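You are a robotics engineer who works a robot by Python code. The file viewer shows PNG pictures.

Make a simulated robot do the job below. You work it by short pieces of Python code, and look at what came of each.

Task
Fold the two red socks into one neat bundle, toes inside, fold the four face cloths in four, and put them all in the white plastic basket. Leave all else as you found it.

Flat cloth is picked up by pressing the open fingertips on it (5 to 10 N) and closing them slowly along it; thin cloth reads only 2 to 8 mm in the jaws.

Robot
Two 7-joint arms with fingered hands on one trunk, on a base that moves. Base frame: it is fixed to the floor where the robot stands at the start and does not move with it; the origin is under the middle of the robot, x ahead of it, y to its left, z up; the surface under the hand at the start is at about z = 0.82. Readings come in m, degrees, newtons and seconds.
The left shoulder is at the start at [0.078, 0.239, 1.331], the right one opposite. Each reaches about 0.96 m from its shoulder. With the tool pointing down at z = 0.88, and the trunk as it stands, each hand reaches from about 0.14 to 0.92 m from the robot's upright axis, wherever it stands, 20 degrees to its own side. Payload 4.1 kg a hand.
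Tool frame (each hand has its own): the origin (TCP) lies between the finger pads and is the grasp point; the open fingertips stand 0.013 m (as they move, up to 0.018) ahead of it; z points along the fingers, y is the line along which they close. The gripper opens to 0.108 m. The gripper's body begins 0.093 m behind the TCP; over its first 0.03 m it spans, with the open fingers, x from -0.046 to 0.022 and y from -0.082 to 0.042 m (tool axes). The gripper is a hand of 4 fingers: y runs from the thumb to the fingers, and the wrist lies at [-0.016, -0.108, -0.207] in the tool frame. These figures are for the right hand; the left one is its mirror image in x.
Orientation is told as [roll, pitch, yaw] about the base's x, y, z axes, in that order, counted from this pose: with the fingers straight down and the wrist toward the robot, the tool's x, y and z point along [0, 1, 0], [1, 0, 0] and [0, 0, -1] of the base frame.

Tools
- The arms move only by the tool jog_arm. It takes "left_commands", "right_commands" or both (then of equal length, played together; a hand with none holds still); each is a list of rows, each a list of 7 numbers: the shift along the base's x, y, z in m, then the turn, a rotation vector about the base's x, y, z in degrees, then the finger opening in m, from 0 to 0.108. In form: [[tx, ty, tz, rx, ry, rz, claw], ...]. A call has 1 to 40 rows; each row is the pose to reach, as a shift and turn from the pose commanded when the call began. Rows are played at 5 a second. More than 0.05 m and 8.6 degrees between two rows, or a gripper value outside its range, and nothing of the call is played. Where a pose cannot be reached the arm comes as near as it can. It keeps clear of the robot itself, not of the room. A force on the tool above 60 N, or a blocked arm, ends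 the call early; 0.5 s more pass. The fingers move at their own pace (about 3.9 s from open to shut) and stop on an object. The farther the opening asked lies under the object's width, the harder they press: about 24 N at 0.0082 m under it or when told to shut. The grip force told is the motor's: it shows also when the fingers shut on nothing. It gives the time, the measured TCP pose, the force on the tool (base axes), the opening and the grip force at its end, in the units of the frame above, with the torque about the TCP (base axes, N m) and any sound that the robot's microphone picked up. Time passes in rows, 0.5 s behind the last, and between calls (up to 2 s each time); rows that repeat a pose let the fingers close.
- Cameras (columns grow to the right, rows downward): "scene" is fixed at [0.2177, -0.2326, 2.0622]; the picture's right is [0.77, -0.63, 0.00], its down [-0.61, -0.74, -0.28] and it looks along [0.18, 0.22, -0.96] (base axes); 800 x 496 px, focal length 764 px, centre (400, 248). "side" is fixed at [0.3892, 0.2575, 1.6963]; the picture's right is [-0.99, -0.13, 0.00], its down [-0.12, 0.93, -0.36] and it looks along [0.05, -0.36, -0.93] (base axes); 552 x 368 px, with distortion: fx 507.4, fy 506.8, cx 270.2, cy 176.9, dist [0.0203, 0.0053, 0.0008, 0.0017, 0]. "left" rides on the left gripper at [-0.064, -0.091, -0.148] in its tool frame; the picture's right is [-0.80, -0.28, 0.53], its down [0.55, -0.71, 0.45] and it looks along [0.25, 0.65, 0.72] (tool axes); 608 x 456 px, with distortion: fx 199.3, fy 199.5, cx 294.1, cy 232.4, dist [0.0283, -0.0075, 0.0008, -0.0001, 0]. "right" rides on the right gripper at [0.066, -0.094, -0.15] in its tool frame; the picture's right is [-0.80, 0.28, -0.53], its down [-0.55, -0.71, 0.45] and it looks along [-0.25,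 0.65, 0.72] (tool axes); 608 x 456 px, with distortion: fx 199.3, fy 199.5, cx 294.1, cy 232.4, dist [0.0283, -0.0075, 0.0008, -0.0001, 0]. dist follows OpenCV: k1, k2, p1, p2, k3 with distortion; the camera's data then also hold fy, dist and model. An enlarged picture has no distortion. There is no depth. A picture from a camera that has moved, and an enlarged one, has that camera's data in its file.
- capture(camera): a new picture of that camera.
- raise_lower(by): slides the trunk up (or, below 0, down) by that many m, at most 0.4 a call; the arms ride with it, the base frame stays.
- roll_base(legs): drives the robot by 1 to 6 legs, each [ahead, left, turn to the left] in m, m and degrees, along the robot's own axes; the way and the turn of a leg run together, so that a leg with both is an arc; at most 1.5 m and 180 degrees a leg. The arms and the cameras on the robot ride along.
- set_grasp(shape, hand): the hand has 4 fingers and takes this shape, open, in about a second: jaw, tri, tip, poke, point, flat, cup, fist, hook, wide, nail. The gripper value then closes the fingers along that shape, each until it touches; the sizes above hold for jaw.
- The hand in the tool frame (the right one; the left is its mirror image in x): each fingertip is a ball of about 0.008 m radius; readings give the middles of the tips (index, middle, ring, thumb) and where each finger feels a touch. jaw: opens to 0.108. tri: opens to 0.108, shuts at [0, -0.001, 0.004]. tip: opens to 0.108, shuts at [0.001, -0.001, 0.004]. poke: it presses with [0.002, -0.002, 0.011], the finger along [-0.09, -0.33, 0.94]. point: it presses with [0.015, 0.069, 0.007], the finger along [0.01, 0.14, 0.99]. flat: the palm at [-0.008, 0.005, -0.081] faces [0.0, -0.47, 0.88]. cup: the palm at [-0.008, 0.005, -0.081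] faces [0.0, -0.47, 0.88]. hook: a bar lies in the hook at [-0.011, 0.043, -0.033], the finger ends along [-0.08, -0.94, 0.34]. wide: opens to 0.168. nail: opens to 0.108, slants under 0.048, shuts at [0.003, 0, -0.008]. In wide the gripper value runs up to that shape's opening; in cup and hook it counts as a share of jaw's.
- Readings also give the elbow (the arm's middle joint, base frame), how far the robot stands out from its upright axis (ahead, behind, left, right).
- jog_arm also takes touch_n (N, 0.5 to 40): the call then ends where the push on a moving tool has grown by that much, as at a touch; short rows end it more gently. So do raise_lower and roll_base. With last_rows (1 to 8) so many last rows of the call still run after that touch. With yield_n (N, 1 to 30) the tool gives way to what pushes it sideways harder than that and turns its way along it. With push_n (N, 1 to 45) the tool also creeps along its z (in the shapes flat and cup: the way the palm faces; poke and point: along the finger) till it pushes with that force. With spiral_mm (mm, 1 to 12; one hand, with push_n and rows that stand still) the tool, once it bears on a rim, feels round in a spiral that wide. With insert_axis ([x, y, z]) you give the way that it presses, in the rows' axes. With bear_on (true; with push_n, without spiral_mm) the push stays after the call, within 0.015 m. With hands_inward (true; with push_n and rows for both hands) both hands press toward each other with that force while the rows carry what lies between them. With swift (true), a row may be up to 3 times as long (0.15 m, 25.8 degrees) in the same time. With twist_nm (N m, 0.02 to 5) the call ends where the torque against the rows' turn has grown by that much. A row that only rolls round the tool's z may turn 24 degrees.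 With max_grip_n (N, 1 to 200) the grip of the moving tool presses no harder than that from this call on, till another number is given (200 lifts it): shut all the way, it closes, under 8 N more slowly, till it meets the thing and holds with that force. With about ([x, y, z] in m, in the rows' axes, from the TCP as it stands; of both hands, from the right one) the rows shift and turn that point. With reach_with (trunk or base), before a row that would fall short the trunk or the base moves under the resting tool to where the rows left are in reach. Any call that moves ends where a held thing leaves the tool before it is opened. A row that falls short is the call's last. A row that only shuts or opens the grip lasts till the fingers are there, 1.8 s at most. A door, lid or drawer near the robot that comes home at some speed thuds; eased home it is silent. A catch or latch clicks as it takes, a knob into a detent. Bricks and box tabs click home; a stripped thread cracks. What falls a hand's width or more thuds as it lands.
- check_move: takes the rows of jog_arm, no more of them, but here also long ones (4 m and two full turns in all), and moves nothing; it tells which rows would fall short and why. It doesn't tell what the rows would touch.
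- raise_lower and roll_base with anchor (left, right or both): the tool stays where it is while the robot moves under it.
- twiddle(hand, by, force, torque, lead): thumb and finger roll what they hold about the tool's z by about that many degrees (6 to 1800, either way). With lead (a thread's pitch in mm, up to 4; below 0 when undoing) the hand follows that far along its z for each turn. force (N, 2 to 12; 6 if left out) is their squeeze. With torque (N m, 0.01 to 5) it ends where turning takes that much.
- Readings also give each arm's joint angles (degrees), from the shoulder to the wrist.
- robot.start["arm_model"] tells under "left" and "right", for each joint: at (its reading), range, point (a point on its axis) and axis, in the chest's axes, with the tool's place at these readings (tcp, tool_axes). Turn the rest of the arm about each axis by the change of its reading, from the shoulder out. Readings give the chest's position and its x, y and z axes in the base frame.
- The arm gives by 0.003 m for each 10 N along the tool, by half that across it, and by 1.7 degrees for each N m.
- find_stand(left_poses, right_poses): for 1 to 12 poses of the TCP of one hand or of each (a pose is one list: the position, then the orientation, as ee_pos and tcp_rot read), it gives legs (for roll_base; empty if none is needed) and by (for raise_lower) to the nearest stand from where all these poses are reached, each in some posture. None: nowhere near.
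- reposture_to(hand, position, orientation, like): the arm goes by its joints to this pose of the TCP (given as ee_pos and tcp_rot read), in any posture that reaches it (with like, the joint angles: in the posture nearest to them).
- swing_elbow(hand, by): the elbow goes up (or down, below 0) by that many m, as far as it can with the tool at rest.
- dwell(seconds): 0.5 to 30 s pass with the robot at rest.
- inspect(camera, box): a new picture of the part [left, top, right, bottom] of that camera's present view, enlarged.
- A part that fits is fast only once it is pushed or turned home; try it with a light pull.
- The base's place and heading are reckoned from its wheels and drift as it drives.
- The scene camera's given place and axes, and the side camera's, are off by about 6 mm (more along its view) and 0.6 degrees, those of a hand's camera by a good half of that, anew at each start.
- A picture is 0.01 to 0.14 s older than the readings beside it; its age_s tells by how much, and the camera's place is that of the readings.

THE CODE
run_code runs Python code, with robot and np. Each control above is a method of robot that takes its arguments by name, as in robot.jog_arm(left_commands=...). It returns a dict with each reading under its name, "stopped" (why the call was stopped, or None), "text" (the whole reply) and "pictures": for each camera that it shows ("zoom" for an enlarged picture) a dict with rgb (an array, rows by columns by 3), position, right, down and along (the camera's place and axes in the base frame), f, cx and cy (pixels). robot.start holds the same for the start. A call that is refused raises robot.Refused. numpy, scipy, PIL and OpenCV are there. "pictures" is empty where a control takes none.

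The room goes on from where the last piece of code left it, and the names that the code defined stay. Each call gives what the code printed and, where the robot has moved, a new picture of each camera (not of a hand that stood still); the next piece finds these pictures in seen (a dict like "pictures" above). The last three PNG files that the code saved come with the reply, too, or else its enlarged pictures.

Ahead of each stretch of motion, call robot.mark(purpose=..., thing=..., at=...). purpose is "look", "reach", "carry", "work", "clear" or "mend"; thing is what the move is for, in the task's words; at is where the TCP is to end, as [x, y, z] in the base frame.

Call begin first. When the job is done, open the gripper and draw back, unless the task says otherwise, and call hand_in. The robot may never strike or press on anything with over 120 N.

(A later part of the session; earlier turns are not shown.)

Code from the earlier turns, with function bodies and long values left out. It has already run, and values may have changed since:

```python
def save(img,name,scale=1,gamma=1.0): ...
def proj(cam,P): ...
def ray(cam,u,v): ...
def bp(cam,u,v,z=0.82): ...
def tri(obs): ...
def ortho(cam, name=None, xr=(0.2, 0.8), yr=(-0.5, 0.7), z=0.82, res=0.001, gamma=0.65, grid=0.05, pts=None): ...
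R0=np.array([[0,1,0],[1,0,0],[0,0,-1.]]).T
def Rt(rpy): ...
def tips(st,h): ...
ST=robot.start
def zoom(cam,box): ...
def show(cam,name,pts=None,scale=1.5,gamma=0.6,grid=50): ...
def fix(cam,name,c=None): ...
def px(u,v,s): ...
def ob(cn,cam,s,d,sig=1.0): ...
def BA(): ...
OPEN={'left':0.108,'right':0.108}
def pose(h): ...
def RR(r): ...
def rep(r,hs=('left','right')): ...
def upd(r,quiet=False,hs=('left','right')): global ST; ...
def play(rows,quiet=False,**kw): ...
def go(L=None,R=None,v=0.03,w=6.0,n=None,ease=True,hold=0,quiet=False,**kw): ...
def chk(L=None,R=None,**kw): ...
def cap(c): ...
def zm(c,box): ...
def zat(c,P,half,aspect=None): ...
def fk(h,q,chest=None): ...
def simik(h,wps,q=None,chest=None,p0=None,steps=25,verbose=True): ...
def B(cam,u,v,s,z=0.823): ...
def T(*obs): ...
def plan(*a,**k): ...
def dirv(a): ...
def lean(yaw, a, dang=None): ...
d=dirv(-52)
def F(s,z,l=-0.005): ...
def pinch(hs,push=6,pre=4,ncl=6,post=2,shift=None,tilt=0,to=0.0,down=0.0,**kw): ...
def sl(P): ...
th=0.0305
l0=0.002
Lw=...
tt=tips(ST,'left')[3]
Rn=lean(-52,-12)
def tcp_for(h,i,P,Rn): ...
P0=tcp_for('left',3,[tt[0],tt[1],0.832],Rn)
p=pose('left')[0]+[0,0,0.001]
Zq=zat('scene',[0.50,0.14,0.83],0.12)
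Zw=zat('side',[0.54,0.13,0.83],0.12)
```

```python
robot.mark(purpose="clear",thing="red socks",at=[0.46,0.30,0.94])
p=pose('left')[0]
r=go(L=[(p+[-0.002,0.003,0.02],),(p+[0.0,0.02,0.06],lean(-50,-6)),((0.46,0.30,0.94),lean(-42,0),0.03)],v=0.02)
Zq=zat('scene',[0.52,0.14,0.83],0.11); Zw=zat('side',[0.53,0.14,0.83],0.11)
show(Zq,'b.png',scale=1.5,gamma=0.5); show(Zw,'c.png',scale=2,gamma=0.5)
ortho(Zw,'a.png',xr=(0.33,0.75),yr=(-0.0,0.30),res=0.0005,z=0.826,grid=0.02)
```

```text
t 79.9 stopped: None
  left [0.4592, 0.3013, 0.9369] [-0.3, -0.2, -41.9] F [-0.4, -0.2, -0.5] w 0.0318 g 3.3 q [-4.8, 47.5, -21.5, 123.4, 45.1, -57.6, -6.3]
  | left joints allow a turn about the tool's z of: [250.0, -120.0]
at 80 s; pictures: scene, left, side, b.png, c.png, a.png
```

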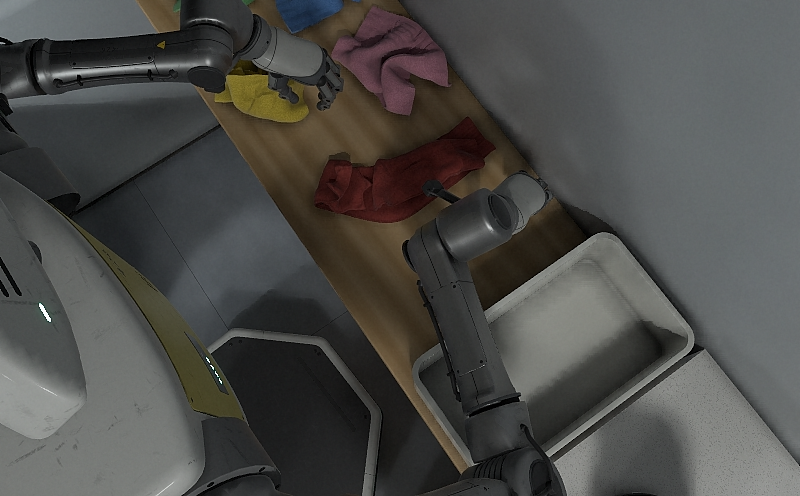

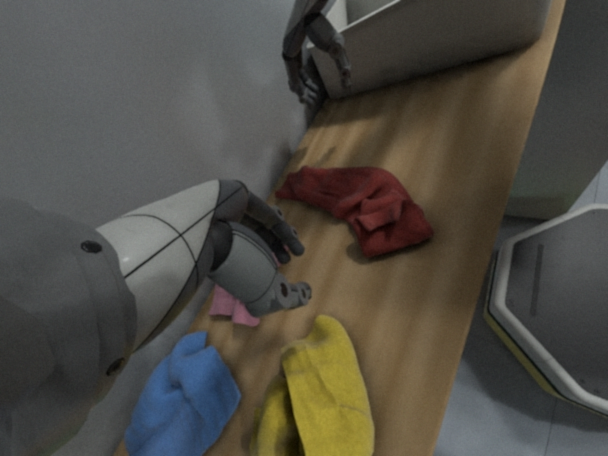

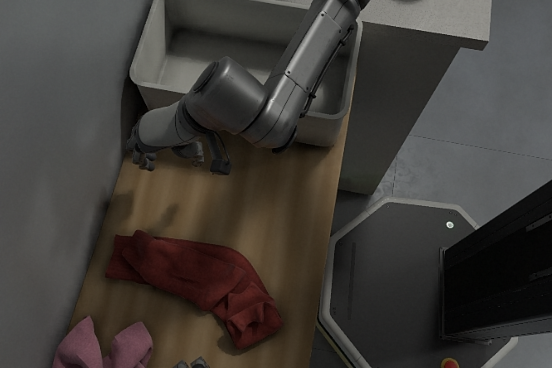

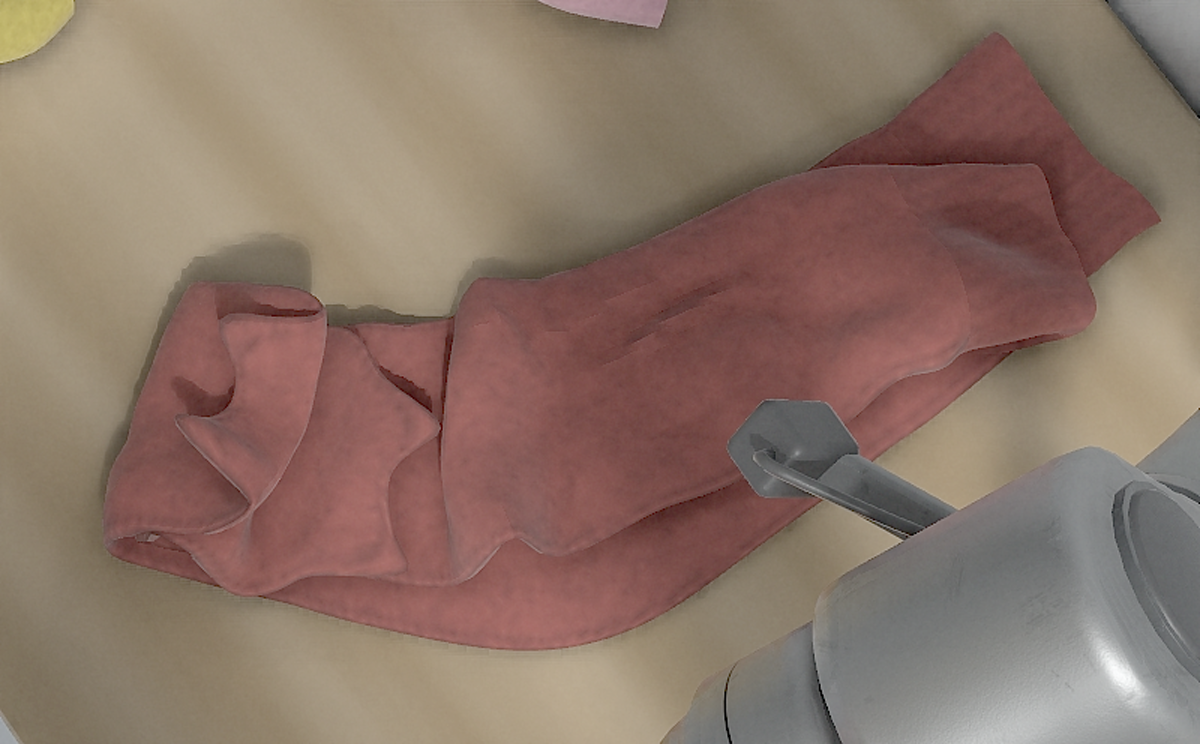

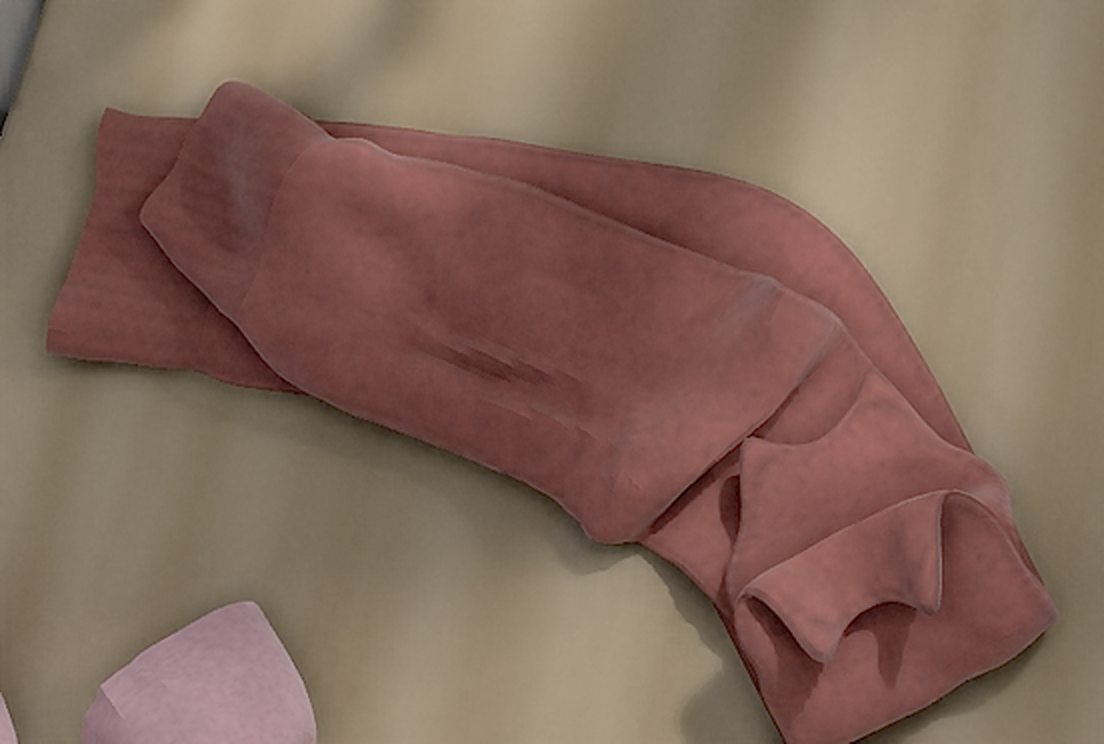

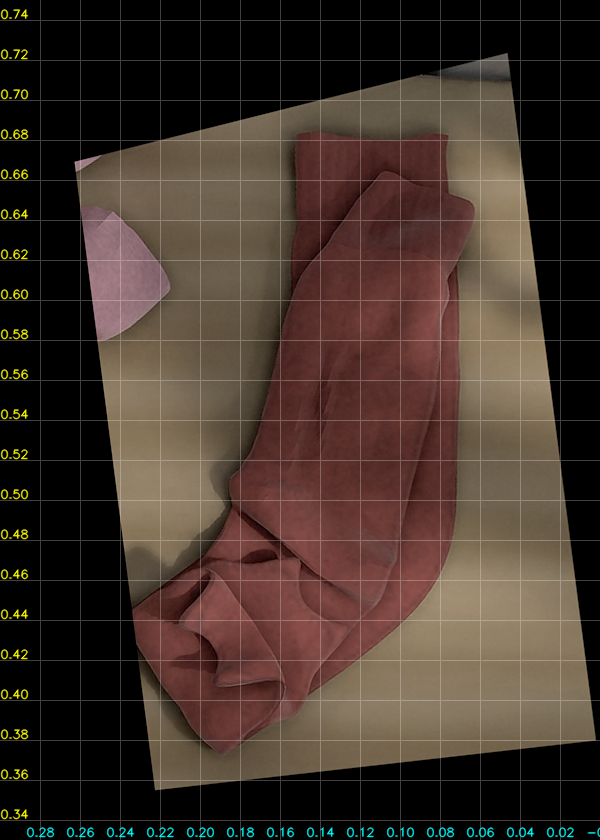

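```python
PT={}
for n,a,b in [('earR',(177,417),(937,612)),('earL',(220,320),(823,662)),('notch',(235,388),(880,604)),('curlL',(325,305),(742,598)),('curlR',(250,505),(946,492)),('foldR',(106,545),(1056,612)),('BearR',(406,570),(866,373)),('BearL',(440,428),(744,439)),('AcuffL',(997,33),(48,350)),('AcuffR',(1160,220),(105,108)),('BcuffL',(1037,165),(141,213)),('BcuffR',(1094,315),(232,82)),('pleatL',(470,283),(598,541))]:
    P,e=T((Zq,*a,1.5),(Zw,*b,2)); PT[n]=P; print(n,P,e)
tipc=(PT['earR']+PT['earL'])/2; print(tipc,np.degrees(np.arctan2(*(PT['earL']-PT['earR'])[1::-1])))
chk(R=[((0.50,0.10,0.93),25),((0.425,0.198,0.90),35),((0.425,0.198,0.865),35),((0.47,0.15,0.85),35)],L=[((0.47,0.33,0.95),),((0.48,0.38,0.96),),((0.48,0.38,0.96),),((0.48,0.38,0.96),)])
```

```text
earR [0.4072 0.1953 0.8633] 1.4
earL [0.4364 0.2126 0.8593] 0.0
notch [0.425  0.1943 0.8578] 4.8
curlL [0.4625 0.198  0.8574] 1.8
curlR [0.4085 0.1622 0.8589] 0.0
foldR [0.3729 0.1886 0.8291] 0.2
BearR [0.437  0.1275 0.8287] 1.0
BearL [0.4695 0.1526 0.8397] 0.2
AcuffL [0.6832 0.1513 0.8251] 0.8
AcuffR [0.6846 0.0751 0.8196] 0.6
BcuffL [0.662  0.1084 0.833 ] 0.1
BcuffR [0.6463 0.063  0.8251] 0.8
pleatL [0.5076 0.186  0.8301] 1.4
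[0.4218 0.2039 0.8613] 30.584842799891334
15 rows
every row is in reach
left fingertips at the last pose, as now bent (base frame): [[0.491, 0.359, 0.956], [0.504, 0.371, 0.956], [0.516, 0.385, 0.96], [0.464, 0.395, 0.958]]
right fingertips at the last pose, as now bent (base frame): [[0.495, 0.178, 0.845], [0.507, 0.163, 0.846], [0.516, 0.149, 0.849], [0.441, 0.124, 0.847]]
at 80 s; pictures: scene, side
```

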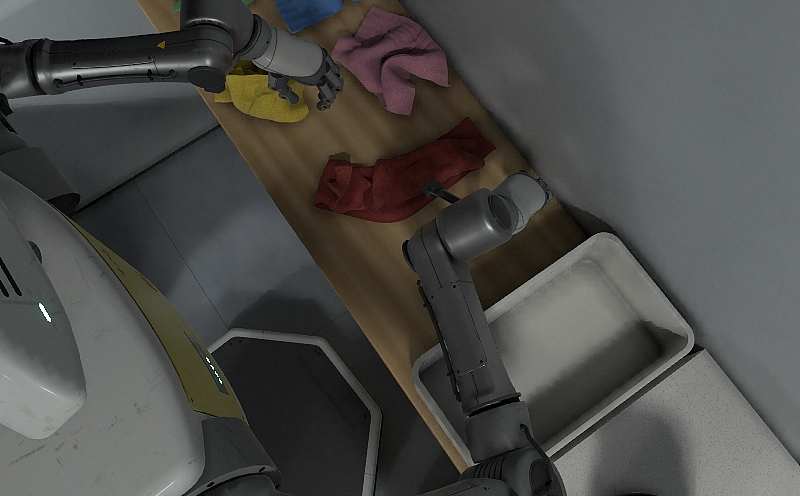

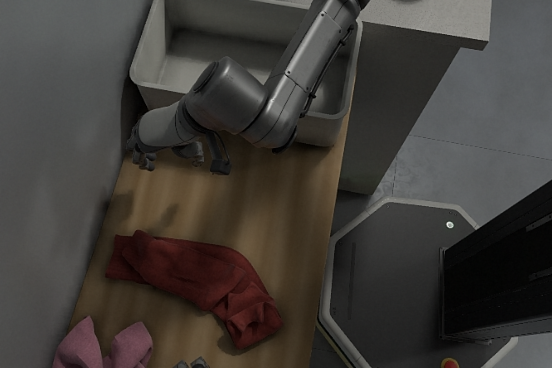

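```python
robot.mark(purpose="mend",thing="curled toe of the lower red sock",at=[0.425,0.199,0.864])
r=upd(robot.set_grasp(shape='tip',hand='right'),hs=('right',)); OPEN['right']=0.108
print(ST['right_fingertips'])
r=go(R=[((0.51,0.085,0.925),20,0.06),((0.43,0.19,0.905),31,0.044),((0.425,0.199,0.866),31,0.044)],L=[((0.47,0.35,0.95),),((0.48,0.40,0.96),),((0.48,0.40,0.96),)],v=0.02)
print(ST['right_fingertips']); print(tips(ST,'right'))
show(zm('right',[200,200,400,400]),'a.png',scale=1.5,gamma=0.5)
show(zat('left',[0.425,0.199,0.86],0.06),'b.png',scale=1.5,gamma=0.5)
show(zat('side',[0.425,0.199,0.86],0.06),'c.png',scale=1.5,gamma=0.5)
```

```text
t 80.8 stopped: None
  right [0.5891, -0.0397, 0.9078] [0.0, 0.5, 4.0] F [-1.5, -1.9, -0.8] w 0.1032 g 0.0 q [31.7, 23.7, -64.4, 96.9, 3.9, -73.7, 70.9]
[[0.0017, 0.0586, 0.0044], [-0.0097, -0.004, -0.0479], [-0.0282, -0.0074, -0.0566], [-0.0072, -0.0614, 0.0019]]
t 84.9 stopped: None
  left [0.4799, 0.3996, 0.9594] [-0.3, -0.2, -41.9] F [0.9, -0.9, 0.1] w 0.0304 g 0.1 q [-4.7, 57.6, -13.7, 116.6, 63.6, -53.6, -17.3]
  right [0.4249, 0.1992, 0.866] [-0.2, -0.2, 31.0] F [-0.5, -0.7, 0.7] w 0.0423 g 0.0 q [32.1, 2.1, -84.5, 86.9, -3.5, -69.4, 68.3]
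  | left joints allow a turn about the tool's z of: [190.0, -140.0]
  | right joints allow a turn about the tool's z of: [20.0, -70.0]
[[0.0005, 0.0293, 0.004], [-0.0099, -0.0039, -0.0513], [-0.027, -0.0082, -0.06], [-0.0027, -0.0301, 0.0027]]
[[0.4498 0.2147 0.8621]
 [0.4264 0.1888 0.9173]
 [0.4315 0.1719 0.9261]
 [0.4005 0.1814 0.8632]]
at 85 s; pictures: scene, right, left, side, a.png, b.png, c.png
```

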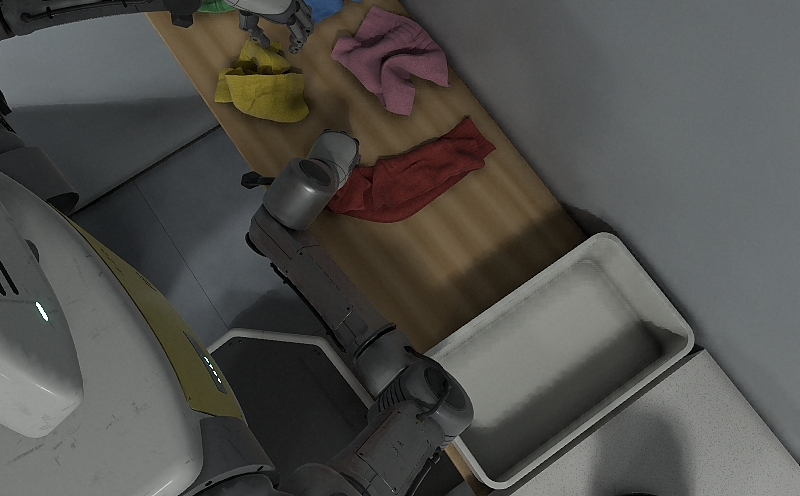

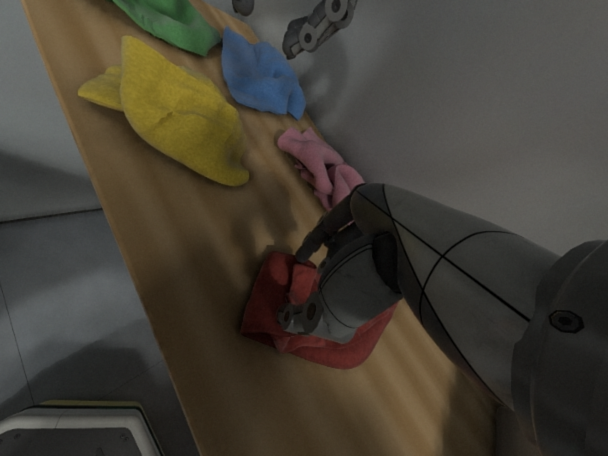

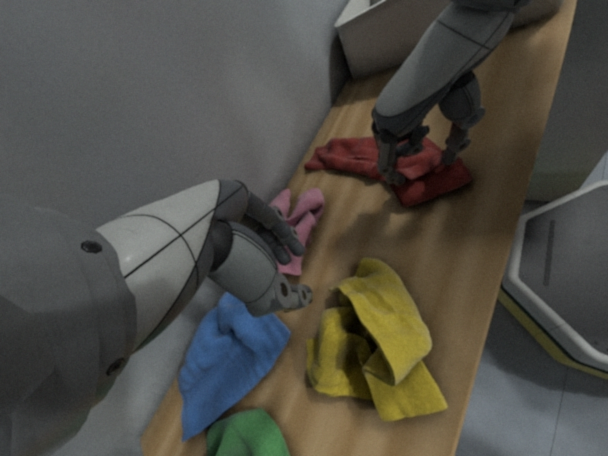

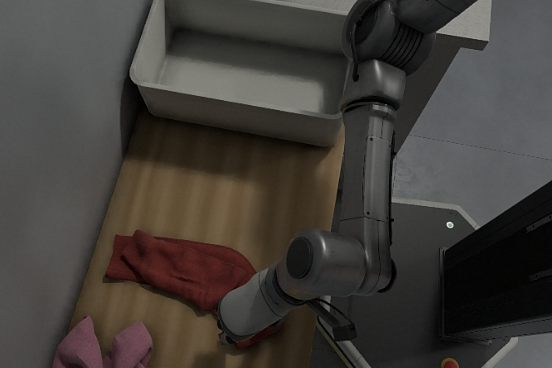

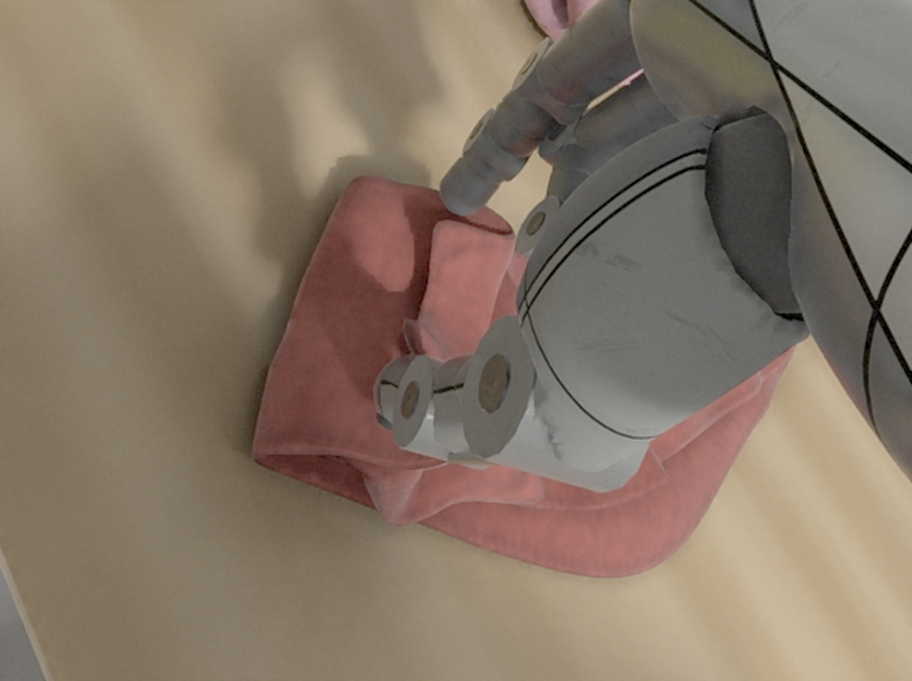

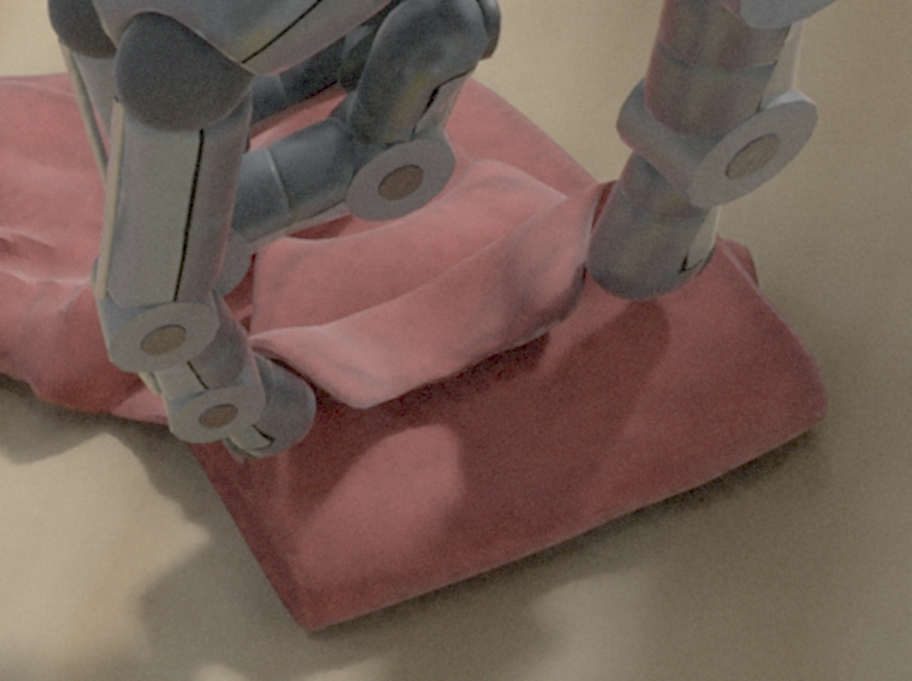

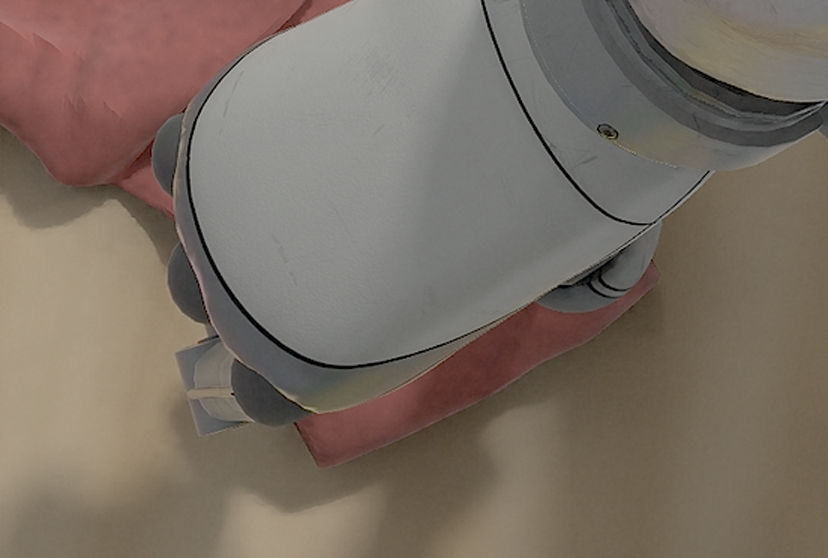

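```python
V85={'scene':zm('scene',[160,0,480,150]),'left':zm('left',[130,170,480,456]),'right':zm('right',[60,0,380,240])}
r=go(R=[((0.425,0.199,0.862),31,0.0)],n=2,hold=7)
print(ST['right_fingertips'])
show(zm('right',[200,200,400,400]),'a.png',scale=1.5,gamma=0.5)
show(zat('left',[0.425,0.199,0.86],0.06),'b.png',scale=1.5,gamma=0.5)
show(V85['left'],'c.png',scale=2,gamma=0.55)
```

```text
t 87.2 stopped: None
  right [0.4251, 0.1991, 0.8621] [0.3, 0.1, 30.9] F [-1.1, 0.1, -0.7] w 0.0 g 23.8 q [32.0, 2.2, -84.4, 86.4, -3.2, -68.5, 68.4]
  | left_mean force: [0.23, 0.23, -0.3]
  | right_mean force: [-1.09, 0.03, -0.46]
  | right joints allow a turn about the tool's z of: [20.0, -70.0]
[[0.0014, 0.0049, 0.0043], [-0.0102, -0.0041, -0.0535], [-0.0267, -0.0084, -0.0612], [0.0018, -0.0052, 0.0037]]
at 87 s; pictures: scene, right, side, a.png, b.png, c.png
```

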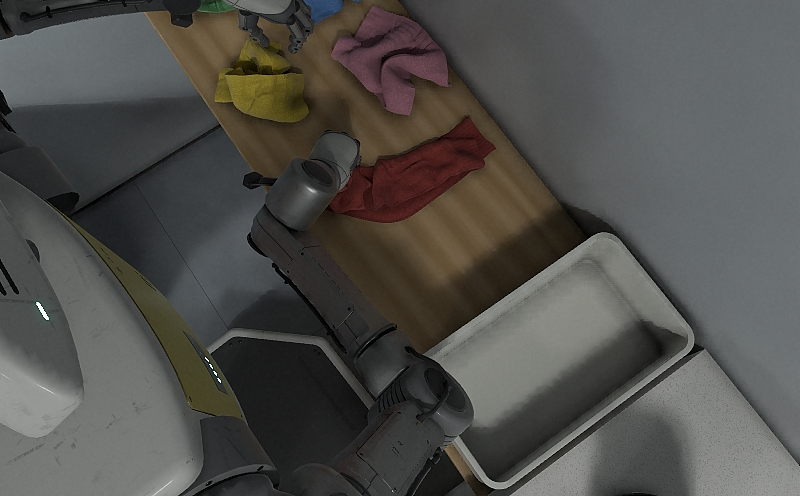

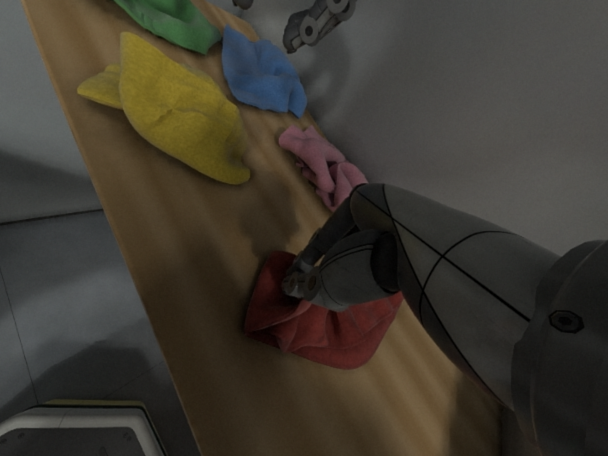

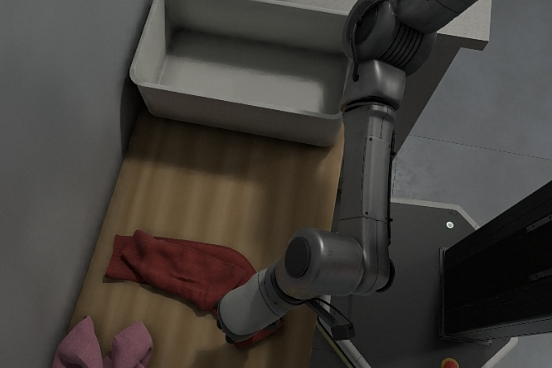

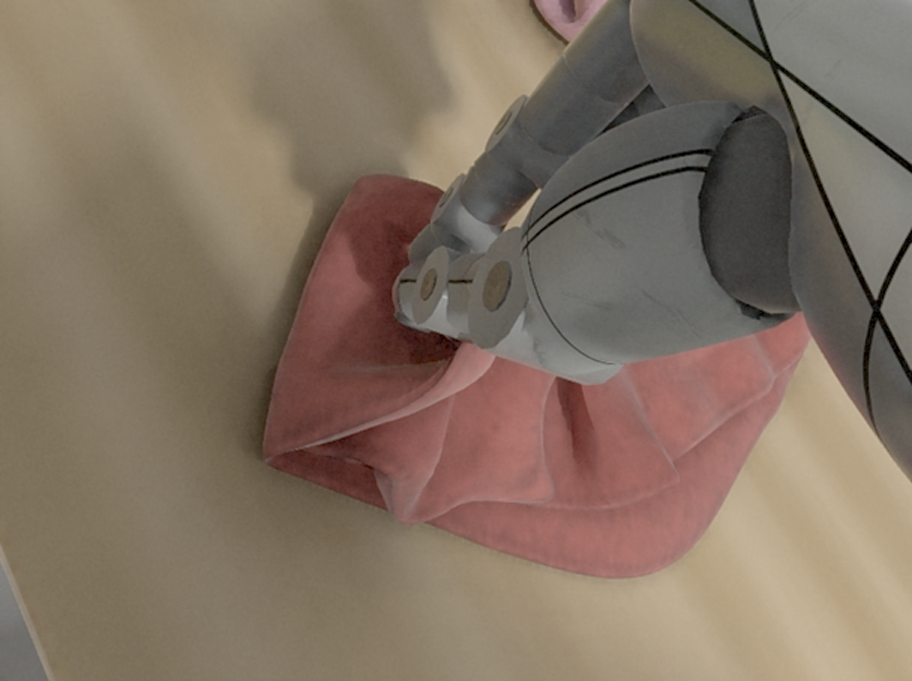

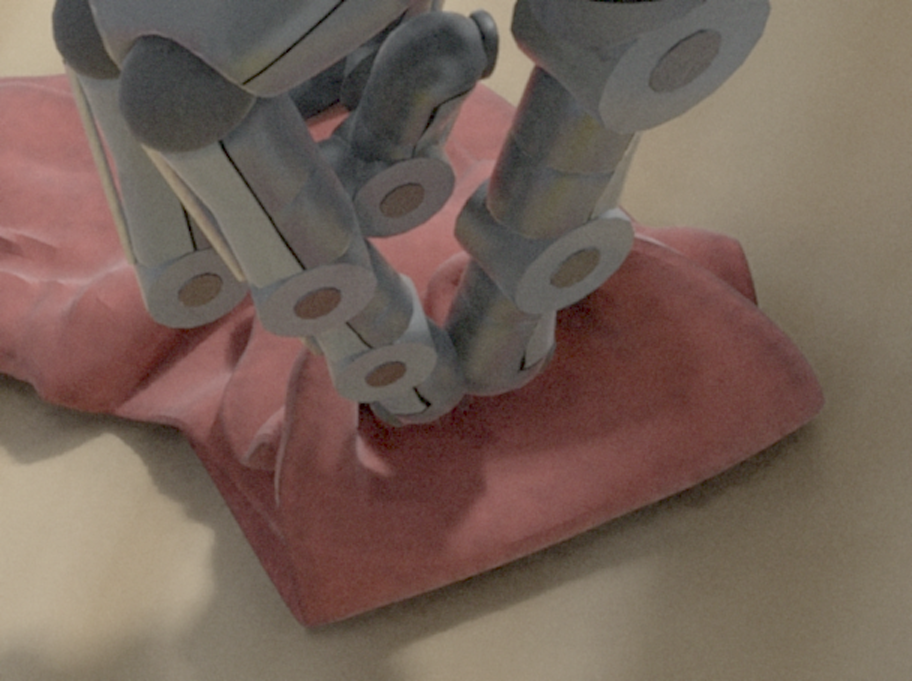

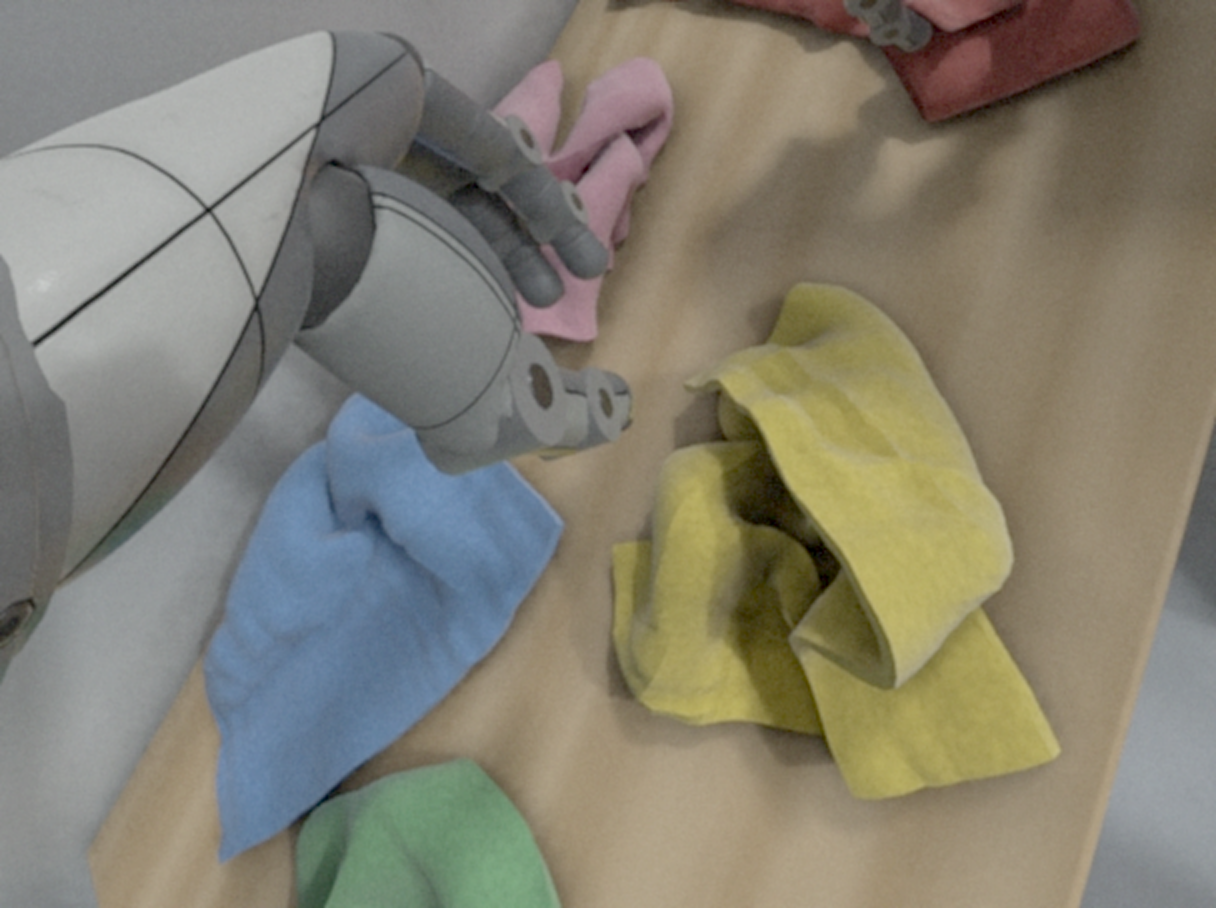

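```python
d2=dirv(-59); p=pose('right')[0]
r=go(R=[(p+0.004*d2+[0,0,0.012],),(p+0.022*d2+[0,0,0.02],)],v=0.008)
print(ST['right_fingertips'])
show(zm('right',[200,200,400,400]),'a.png',scale=1.5,gamma=0.5)
show(zat('left',[0.425,0.199,0.86],0.06),'b.png',scale=1.5,gamma=0.5)
```

```text
t 88.9 stopped: None
  right [0.4365, 0.1802, 0.8817] [0.3, 0.1, 31.0] F [-0.5, 0.7, -0.7] w 0.0 g 2.7 q [32.6, 5.1, -82.4, 91.5, -1.5, -70.7, 66.3]
  | right joints allow a turn about the tool's z of: [30.0, -70.0]
[[0.0026, 0.0051, 0.0052], [-0.0086, -0.0021, -0.0634], [-0.0272, -0.0035, -0.072], [0.0016, -0.0059, 0.0029]]
at 89 s; pictures: scene, right, side, a.png, b.png
```

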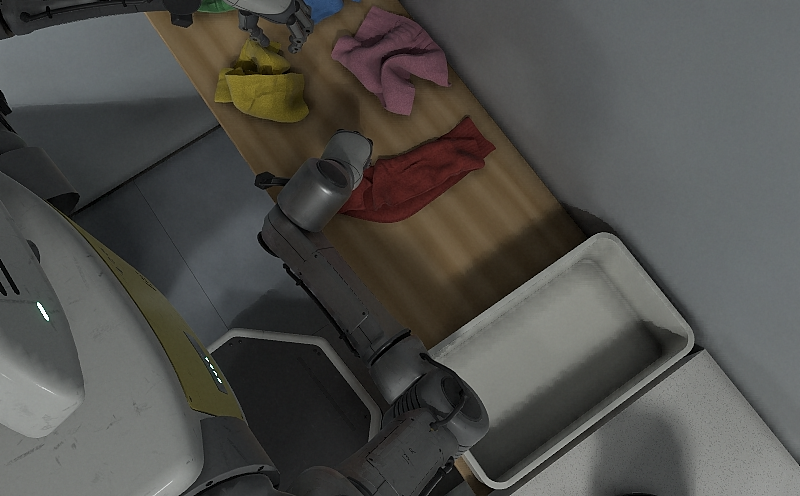

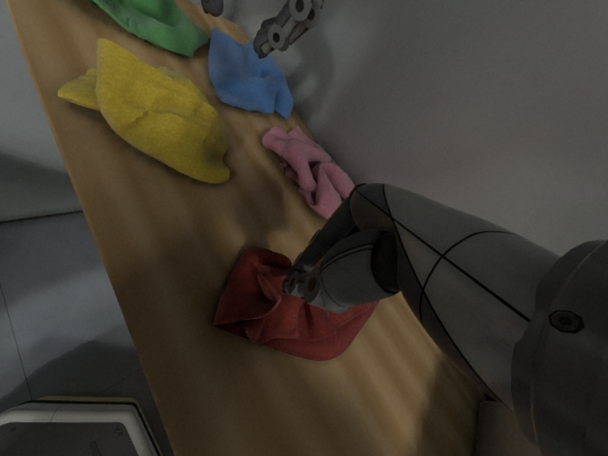

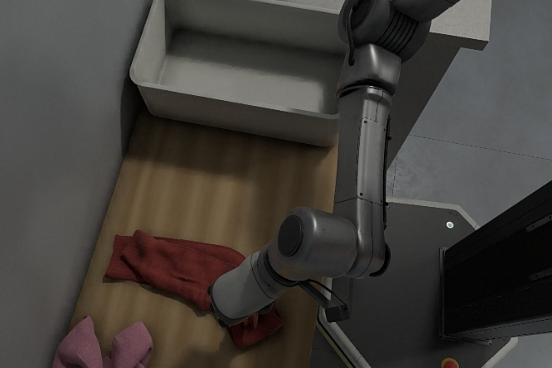

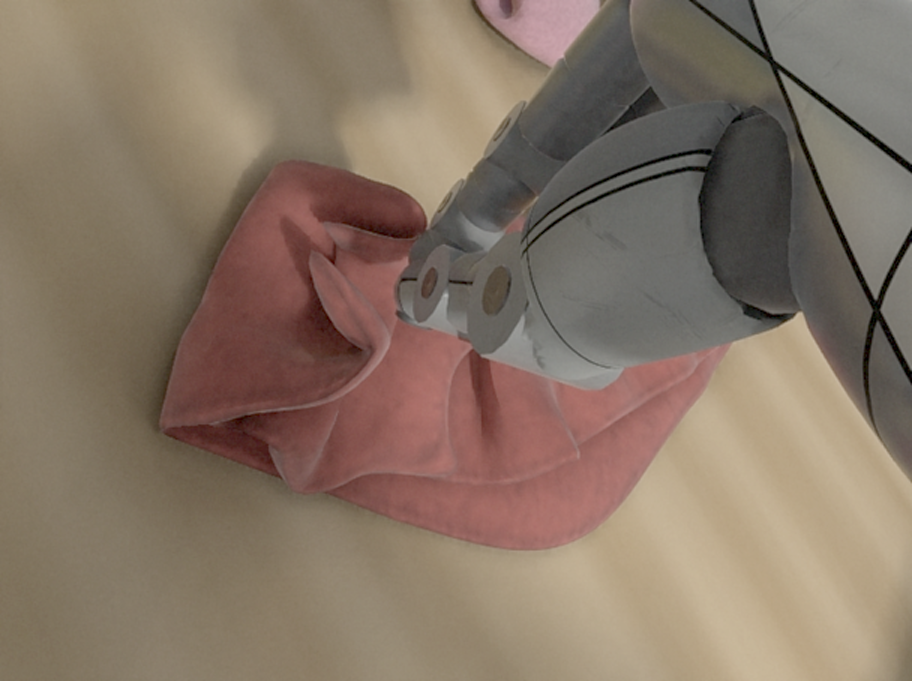

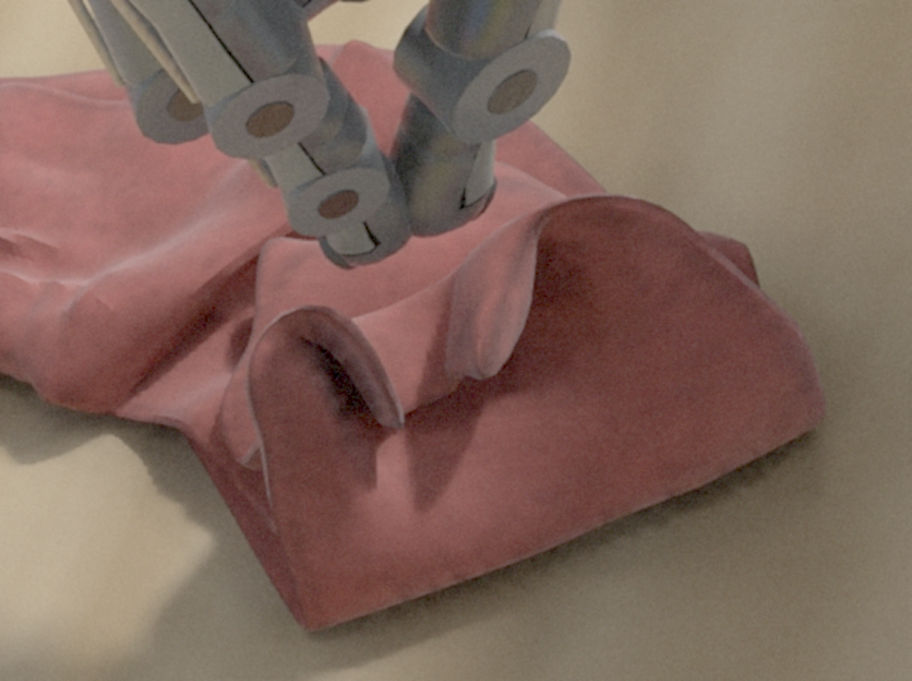

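```python
robot.mark(purpose="reach",thing="cuff of the upper red sock",at=[0.648,0.09,0.836])
r=upd(robot.set_grasp(shape='tip',hand='left'),quiet=True); OPEN['left']=0.108
Rw=[((0.46,0.12,0.93),25,0.0),((0.50,0.0,0.96),20,0.03),((0.50,-0.07,0.98),20,0.03),((0.50,-0.08,0.98),20,0.03)]
Lw=[((0.50,0.36,0.965),-38,0.08),((0.58,0.23,0.945),-28,0.04),((0.642,0.10,0.885),lean(-20,-4),0.02),((0.647,0.090,0.852),lean(-20,-5),0.02)]
r=go(Lw,Rw,v=0.025,hold=1)
print(ST['left_fingertips']); tp=tips(ST,'left'); print(tp); tp[:,2]=0.828
show(zm('left',[200,200,400,350]),'a.png',tp[[0,3]],scale=1.5,gamma=0.5)
show(zat('right',[0.65,0.09,0.85],0.07),'b.png',tp[[0,3]],scale=1.5,gamma=0.5)
show(zat('scene',[0.65,0.09,0.85],0.07),'c.png',tp[[0,3]],scale=1.2,gamma=0.5)
```

```text
t 94.7 stopped: None
  left [0.6478, 0.0897, 0.852] [0.1, -4.7, -20.3] F [0.0, 0.0, 0.6] w 0.0189 g 0.1 q [19.5, 12.6, -36.4, 81.6, 5.8, -50.0, 23.9]
  right [0.5, -0.0802, 0.9804] [0.2, 0.2, 20.4] F [-1.8, -0.1, -0.3] w 0.029 g 0.1 q [28.8, 39.1, -66.2, 124.2, 9.2, -76.2, 61.9]
  | left joints allow a turn about the tool's z of: [110.0, -40.0]
  | right joints allow a turn about the tool's z of: [70.0, -300.0]
[[-0.0004, 0.0167, 0.0053], [0.0097, -0.0039, -0.0507], [0.0267, -0.0069, -0.0595], [0.0008, -0.0195, 0.0031]]
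[[0.6637 0.0834 0.8481]
 [0.6436 0.1015 0.9022]
 [0.646  0.1187 0.9108]
 [0.6301 0.0971 0.8473]]
at 95 s; pictures: scene, right, left, side, a.png, b.png, c.png
```

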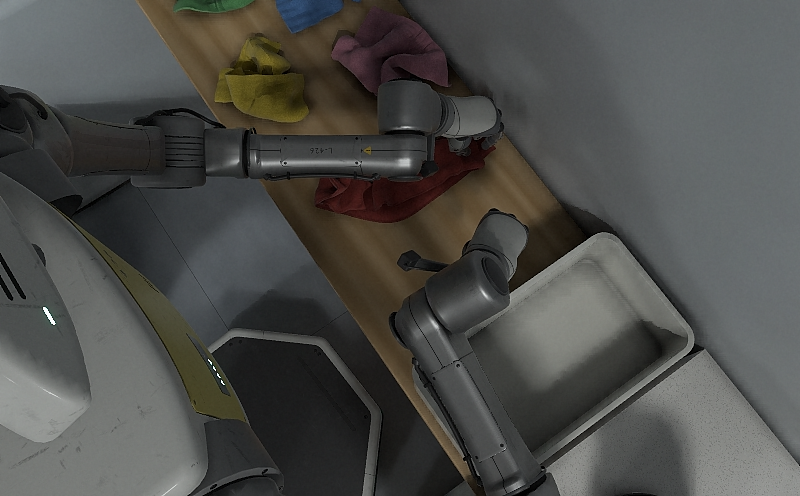

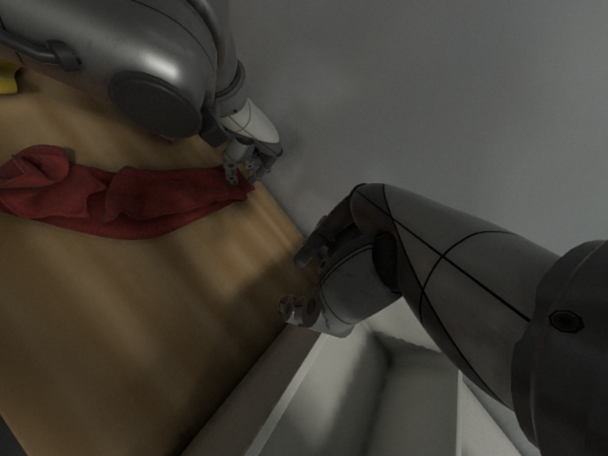

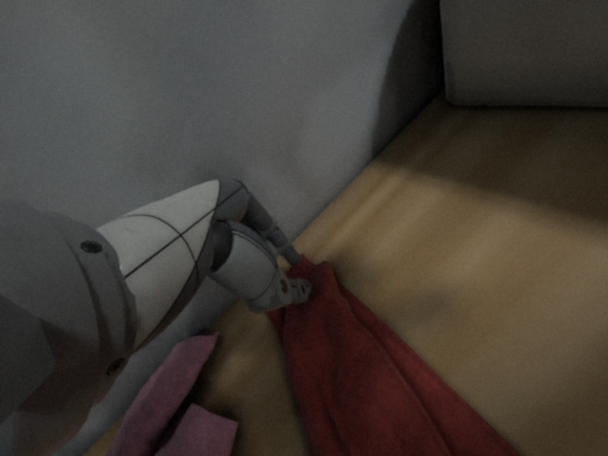

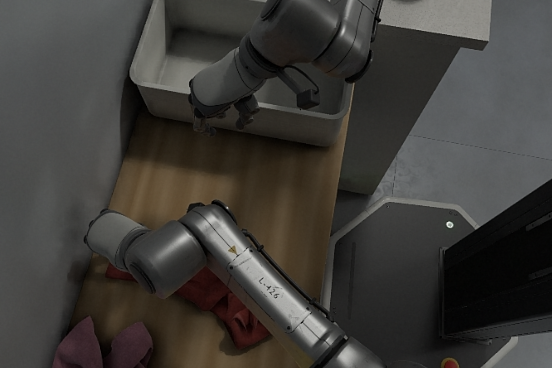

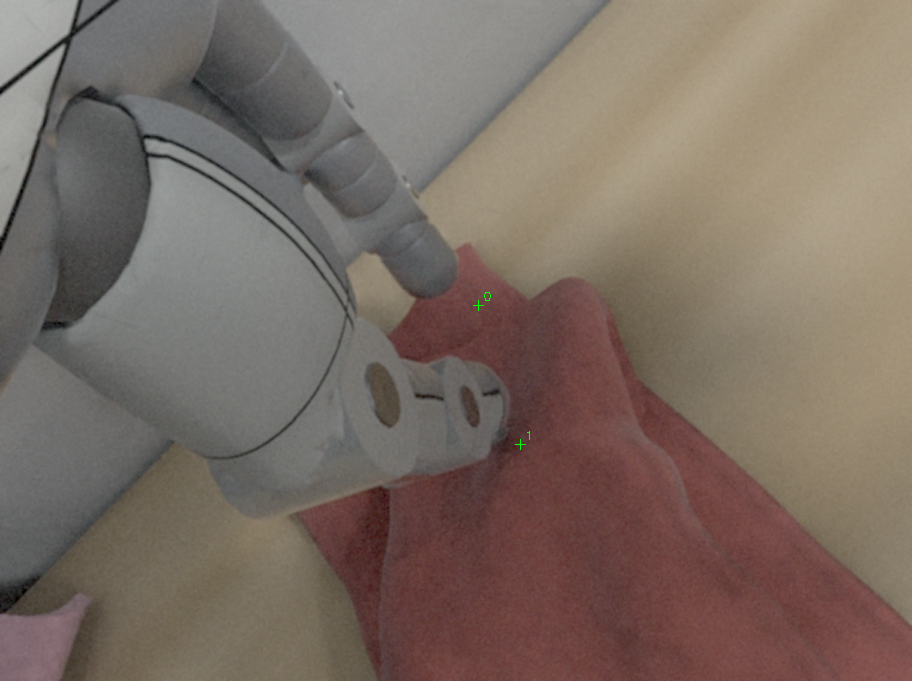

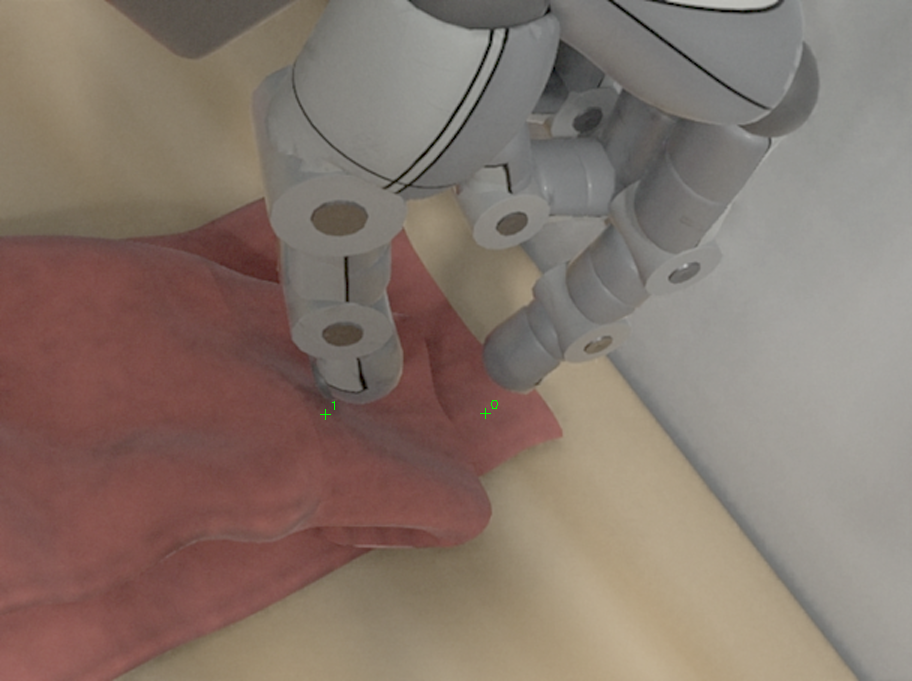

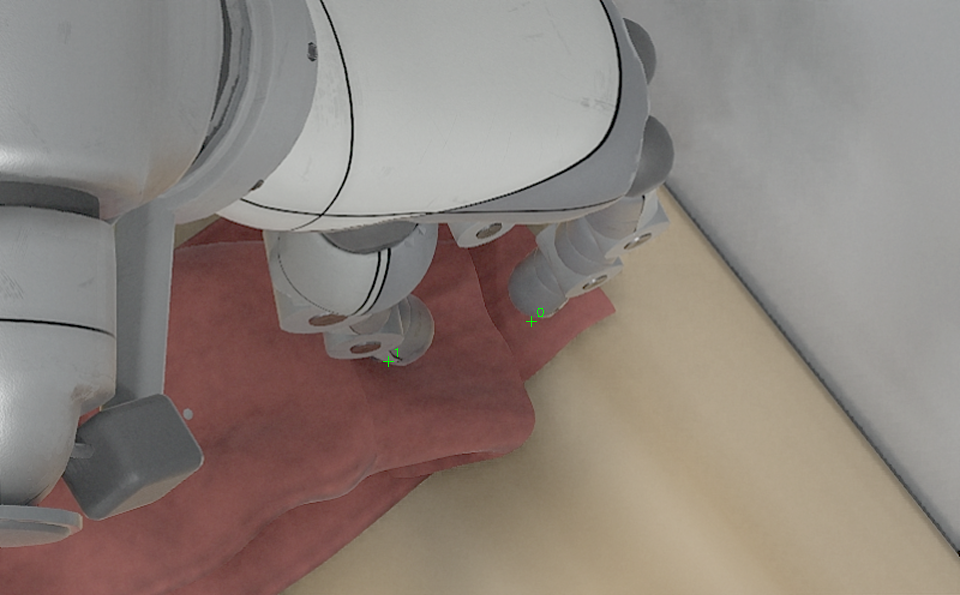

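```python
r=go(L=[((0.648,0.090,0.8348),)],v=0.007); print(tips(ST,'left')[[0,3]])
r=pinch(['left'],push=5,pre=1,ncl=4,post=3,shift=-0.008)
print(ST['left_fingertips'],tips(ST,'left')[[0,3]])
show(zm('left',[200,200,400,350]),'a.png',scale=1.2,gamma=0.5)
show(zat('right',[0.65,0.09,0.85],0.06),'b.png',scale=1.5,gamma=0.5)
```

```text
t 95.9 stopped: None
  left [0.6478, 0.0897, 0.837] [0.1, -4.8, -20.4] F [-0.5, 0.5, 5.4] w 0.0192 g 0.1 q [19.4, 12.0, -36.5, 78.7, 5.3, -47.4, 23.8]
  | left joints allow a turn about the tool's z of: [100.0, -40.0]
[[0.6637 0.0834 0.8331]
 [0.6318 0.0966 0.8319]]
t 98.0 stopped: None
  left [0.6404, 0.0931, 0.8344] [0.1, -4.8, -20.3] F [-0.2, 0.2, 3.8] w 0.0053 g 24.0 q [18.3, 12.3, -36.5, 79.9, 4.9, -47.4, 23.8]
  | left_mean force: [-0.17, 0.28, 2.47]
  | right_mean force: [-1.74, -0.74, -0.49]
  | left joints allow a turn about the tool's z of: [110.0, -40.0]
[[-0.0013, 0.0038, 0.0022], [0.0086, -0.0029, -0.0631], [0.027, -0.0059, -0.0702], [-0.0018, -0.0054, 0.0005]] [[0.6437 0.0905 0.8325]
 [0.6348 0.0933 0.8334]]
at 98 s; pictures: scene, left, side, a.png, b.png
```

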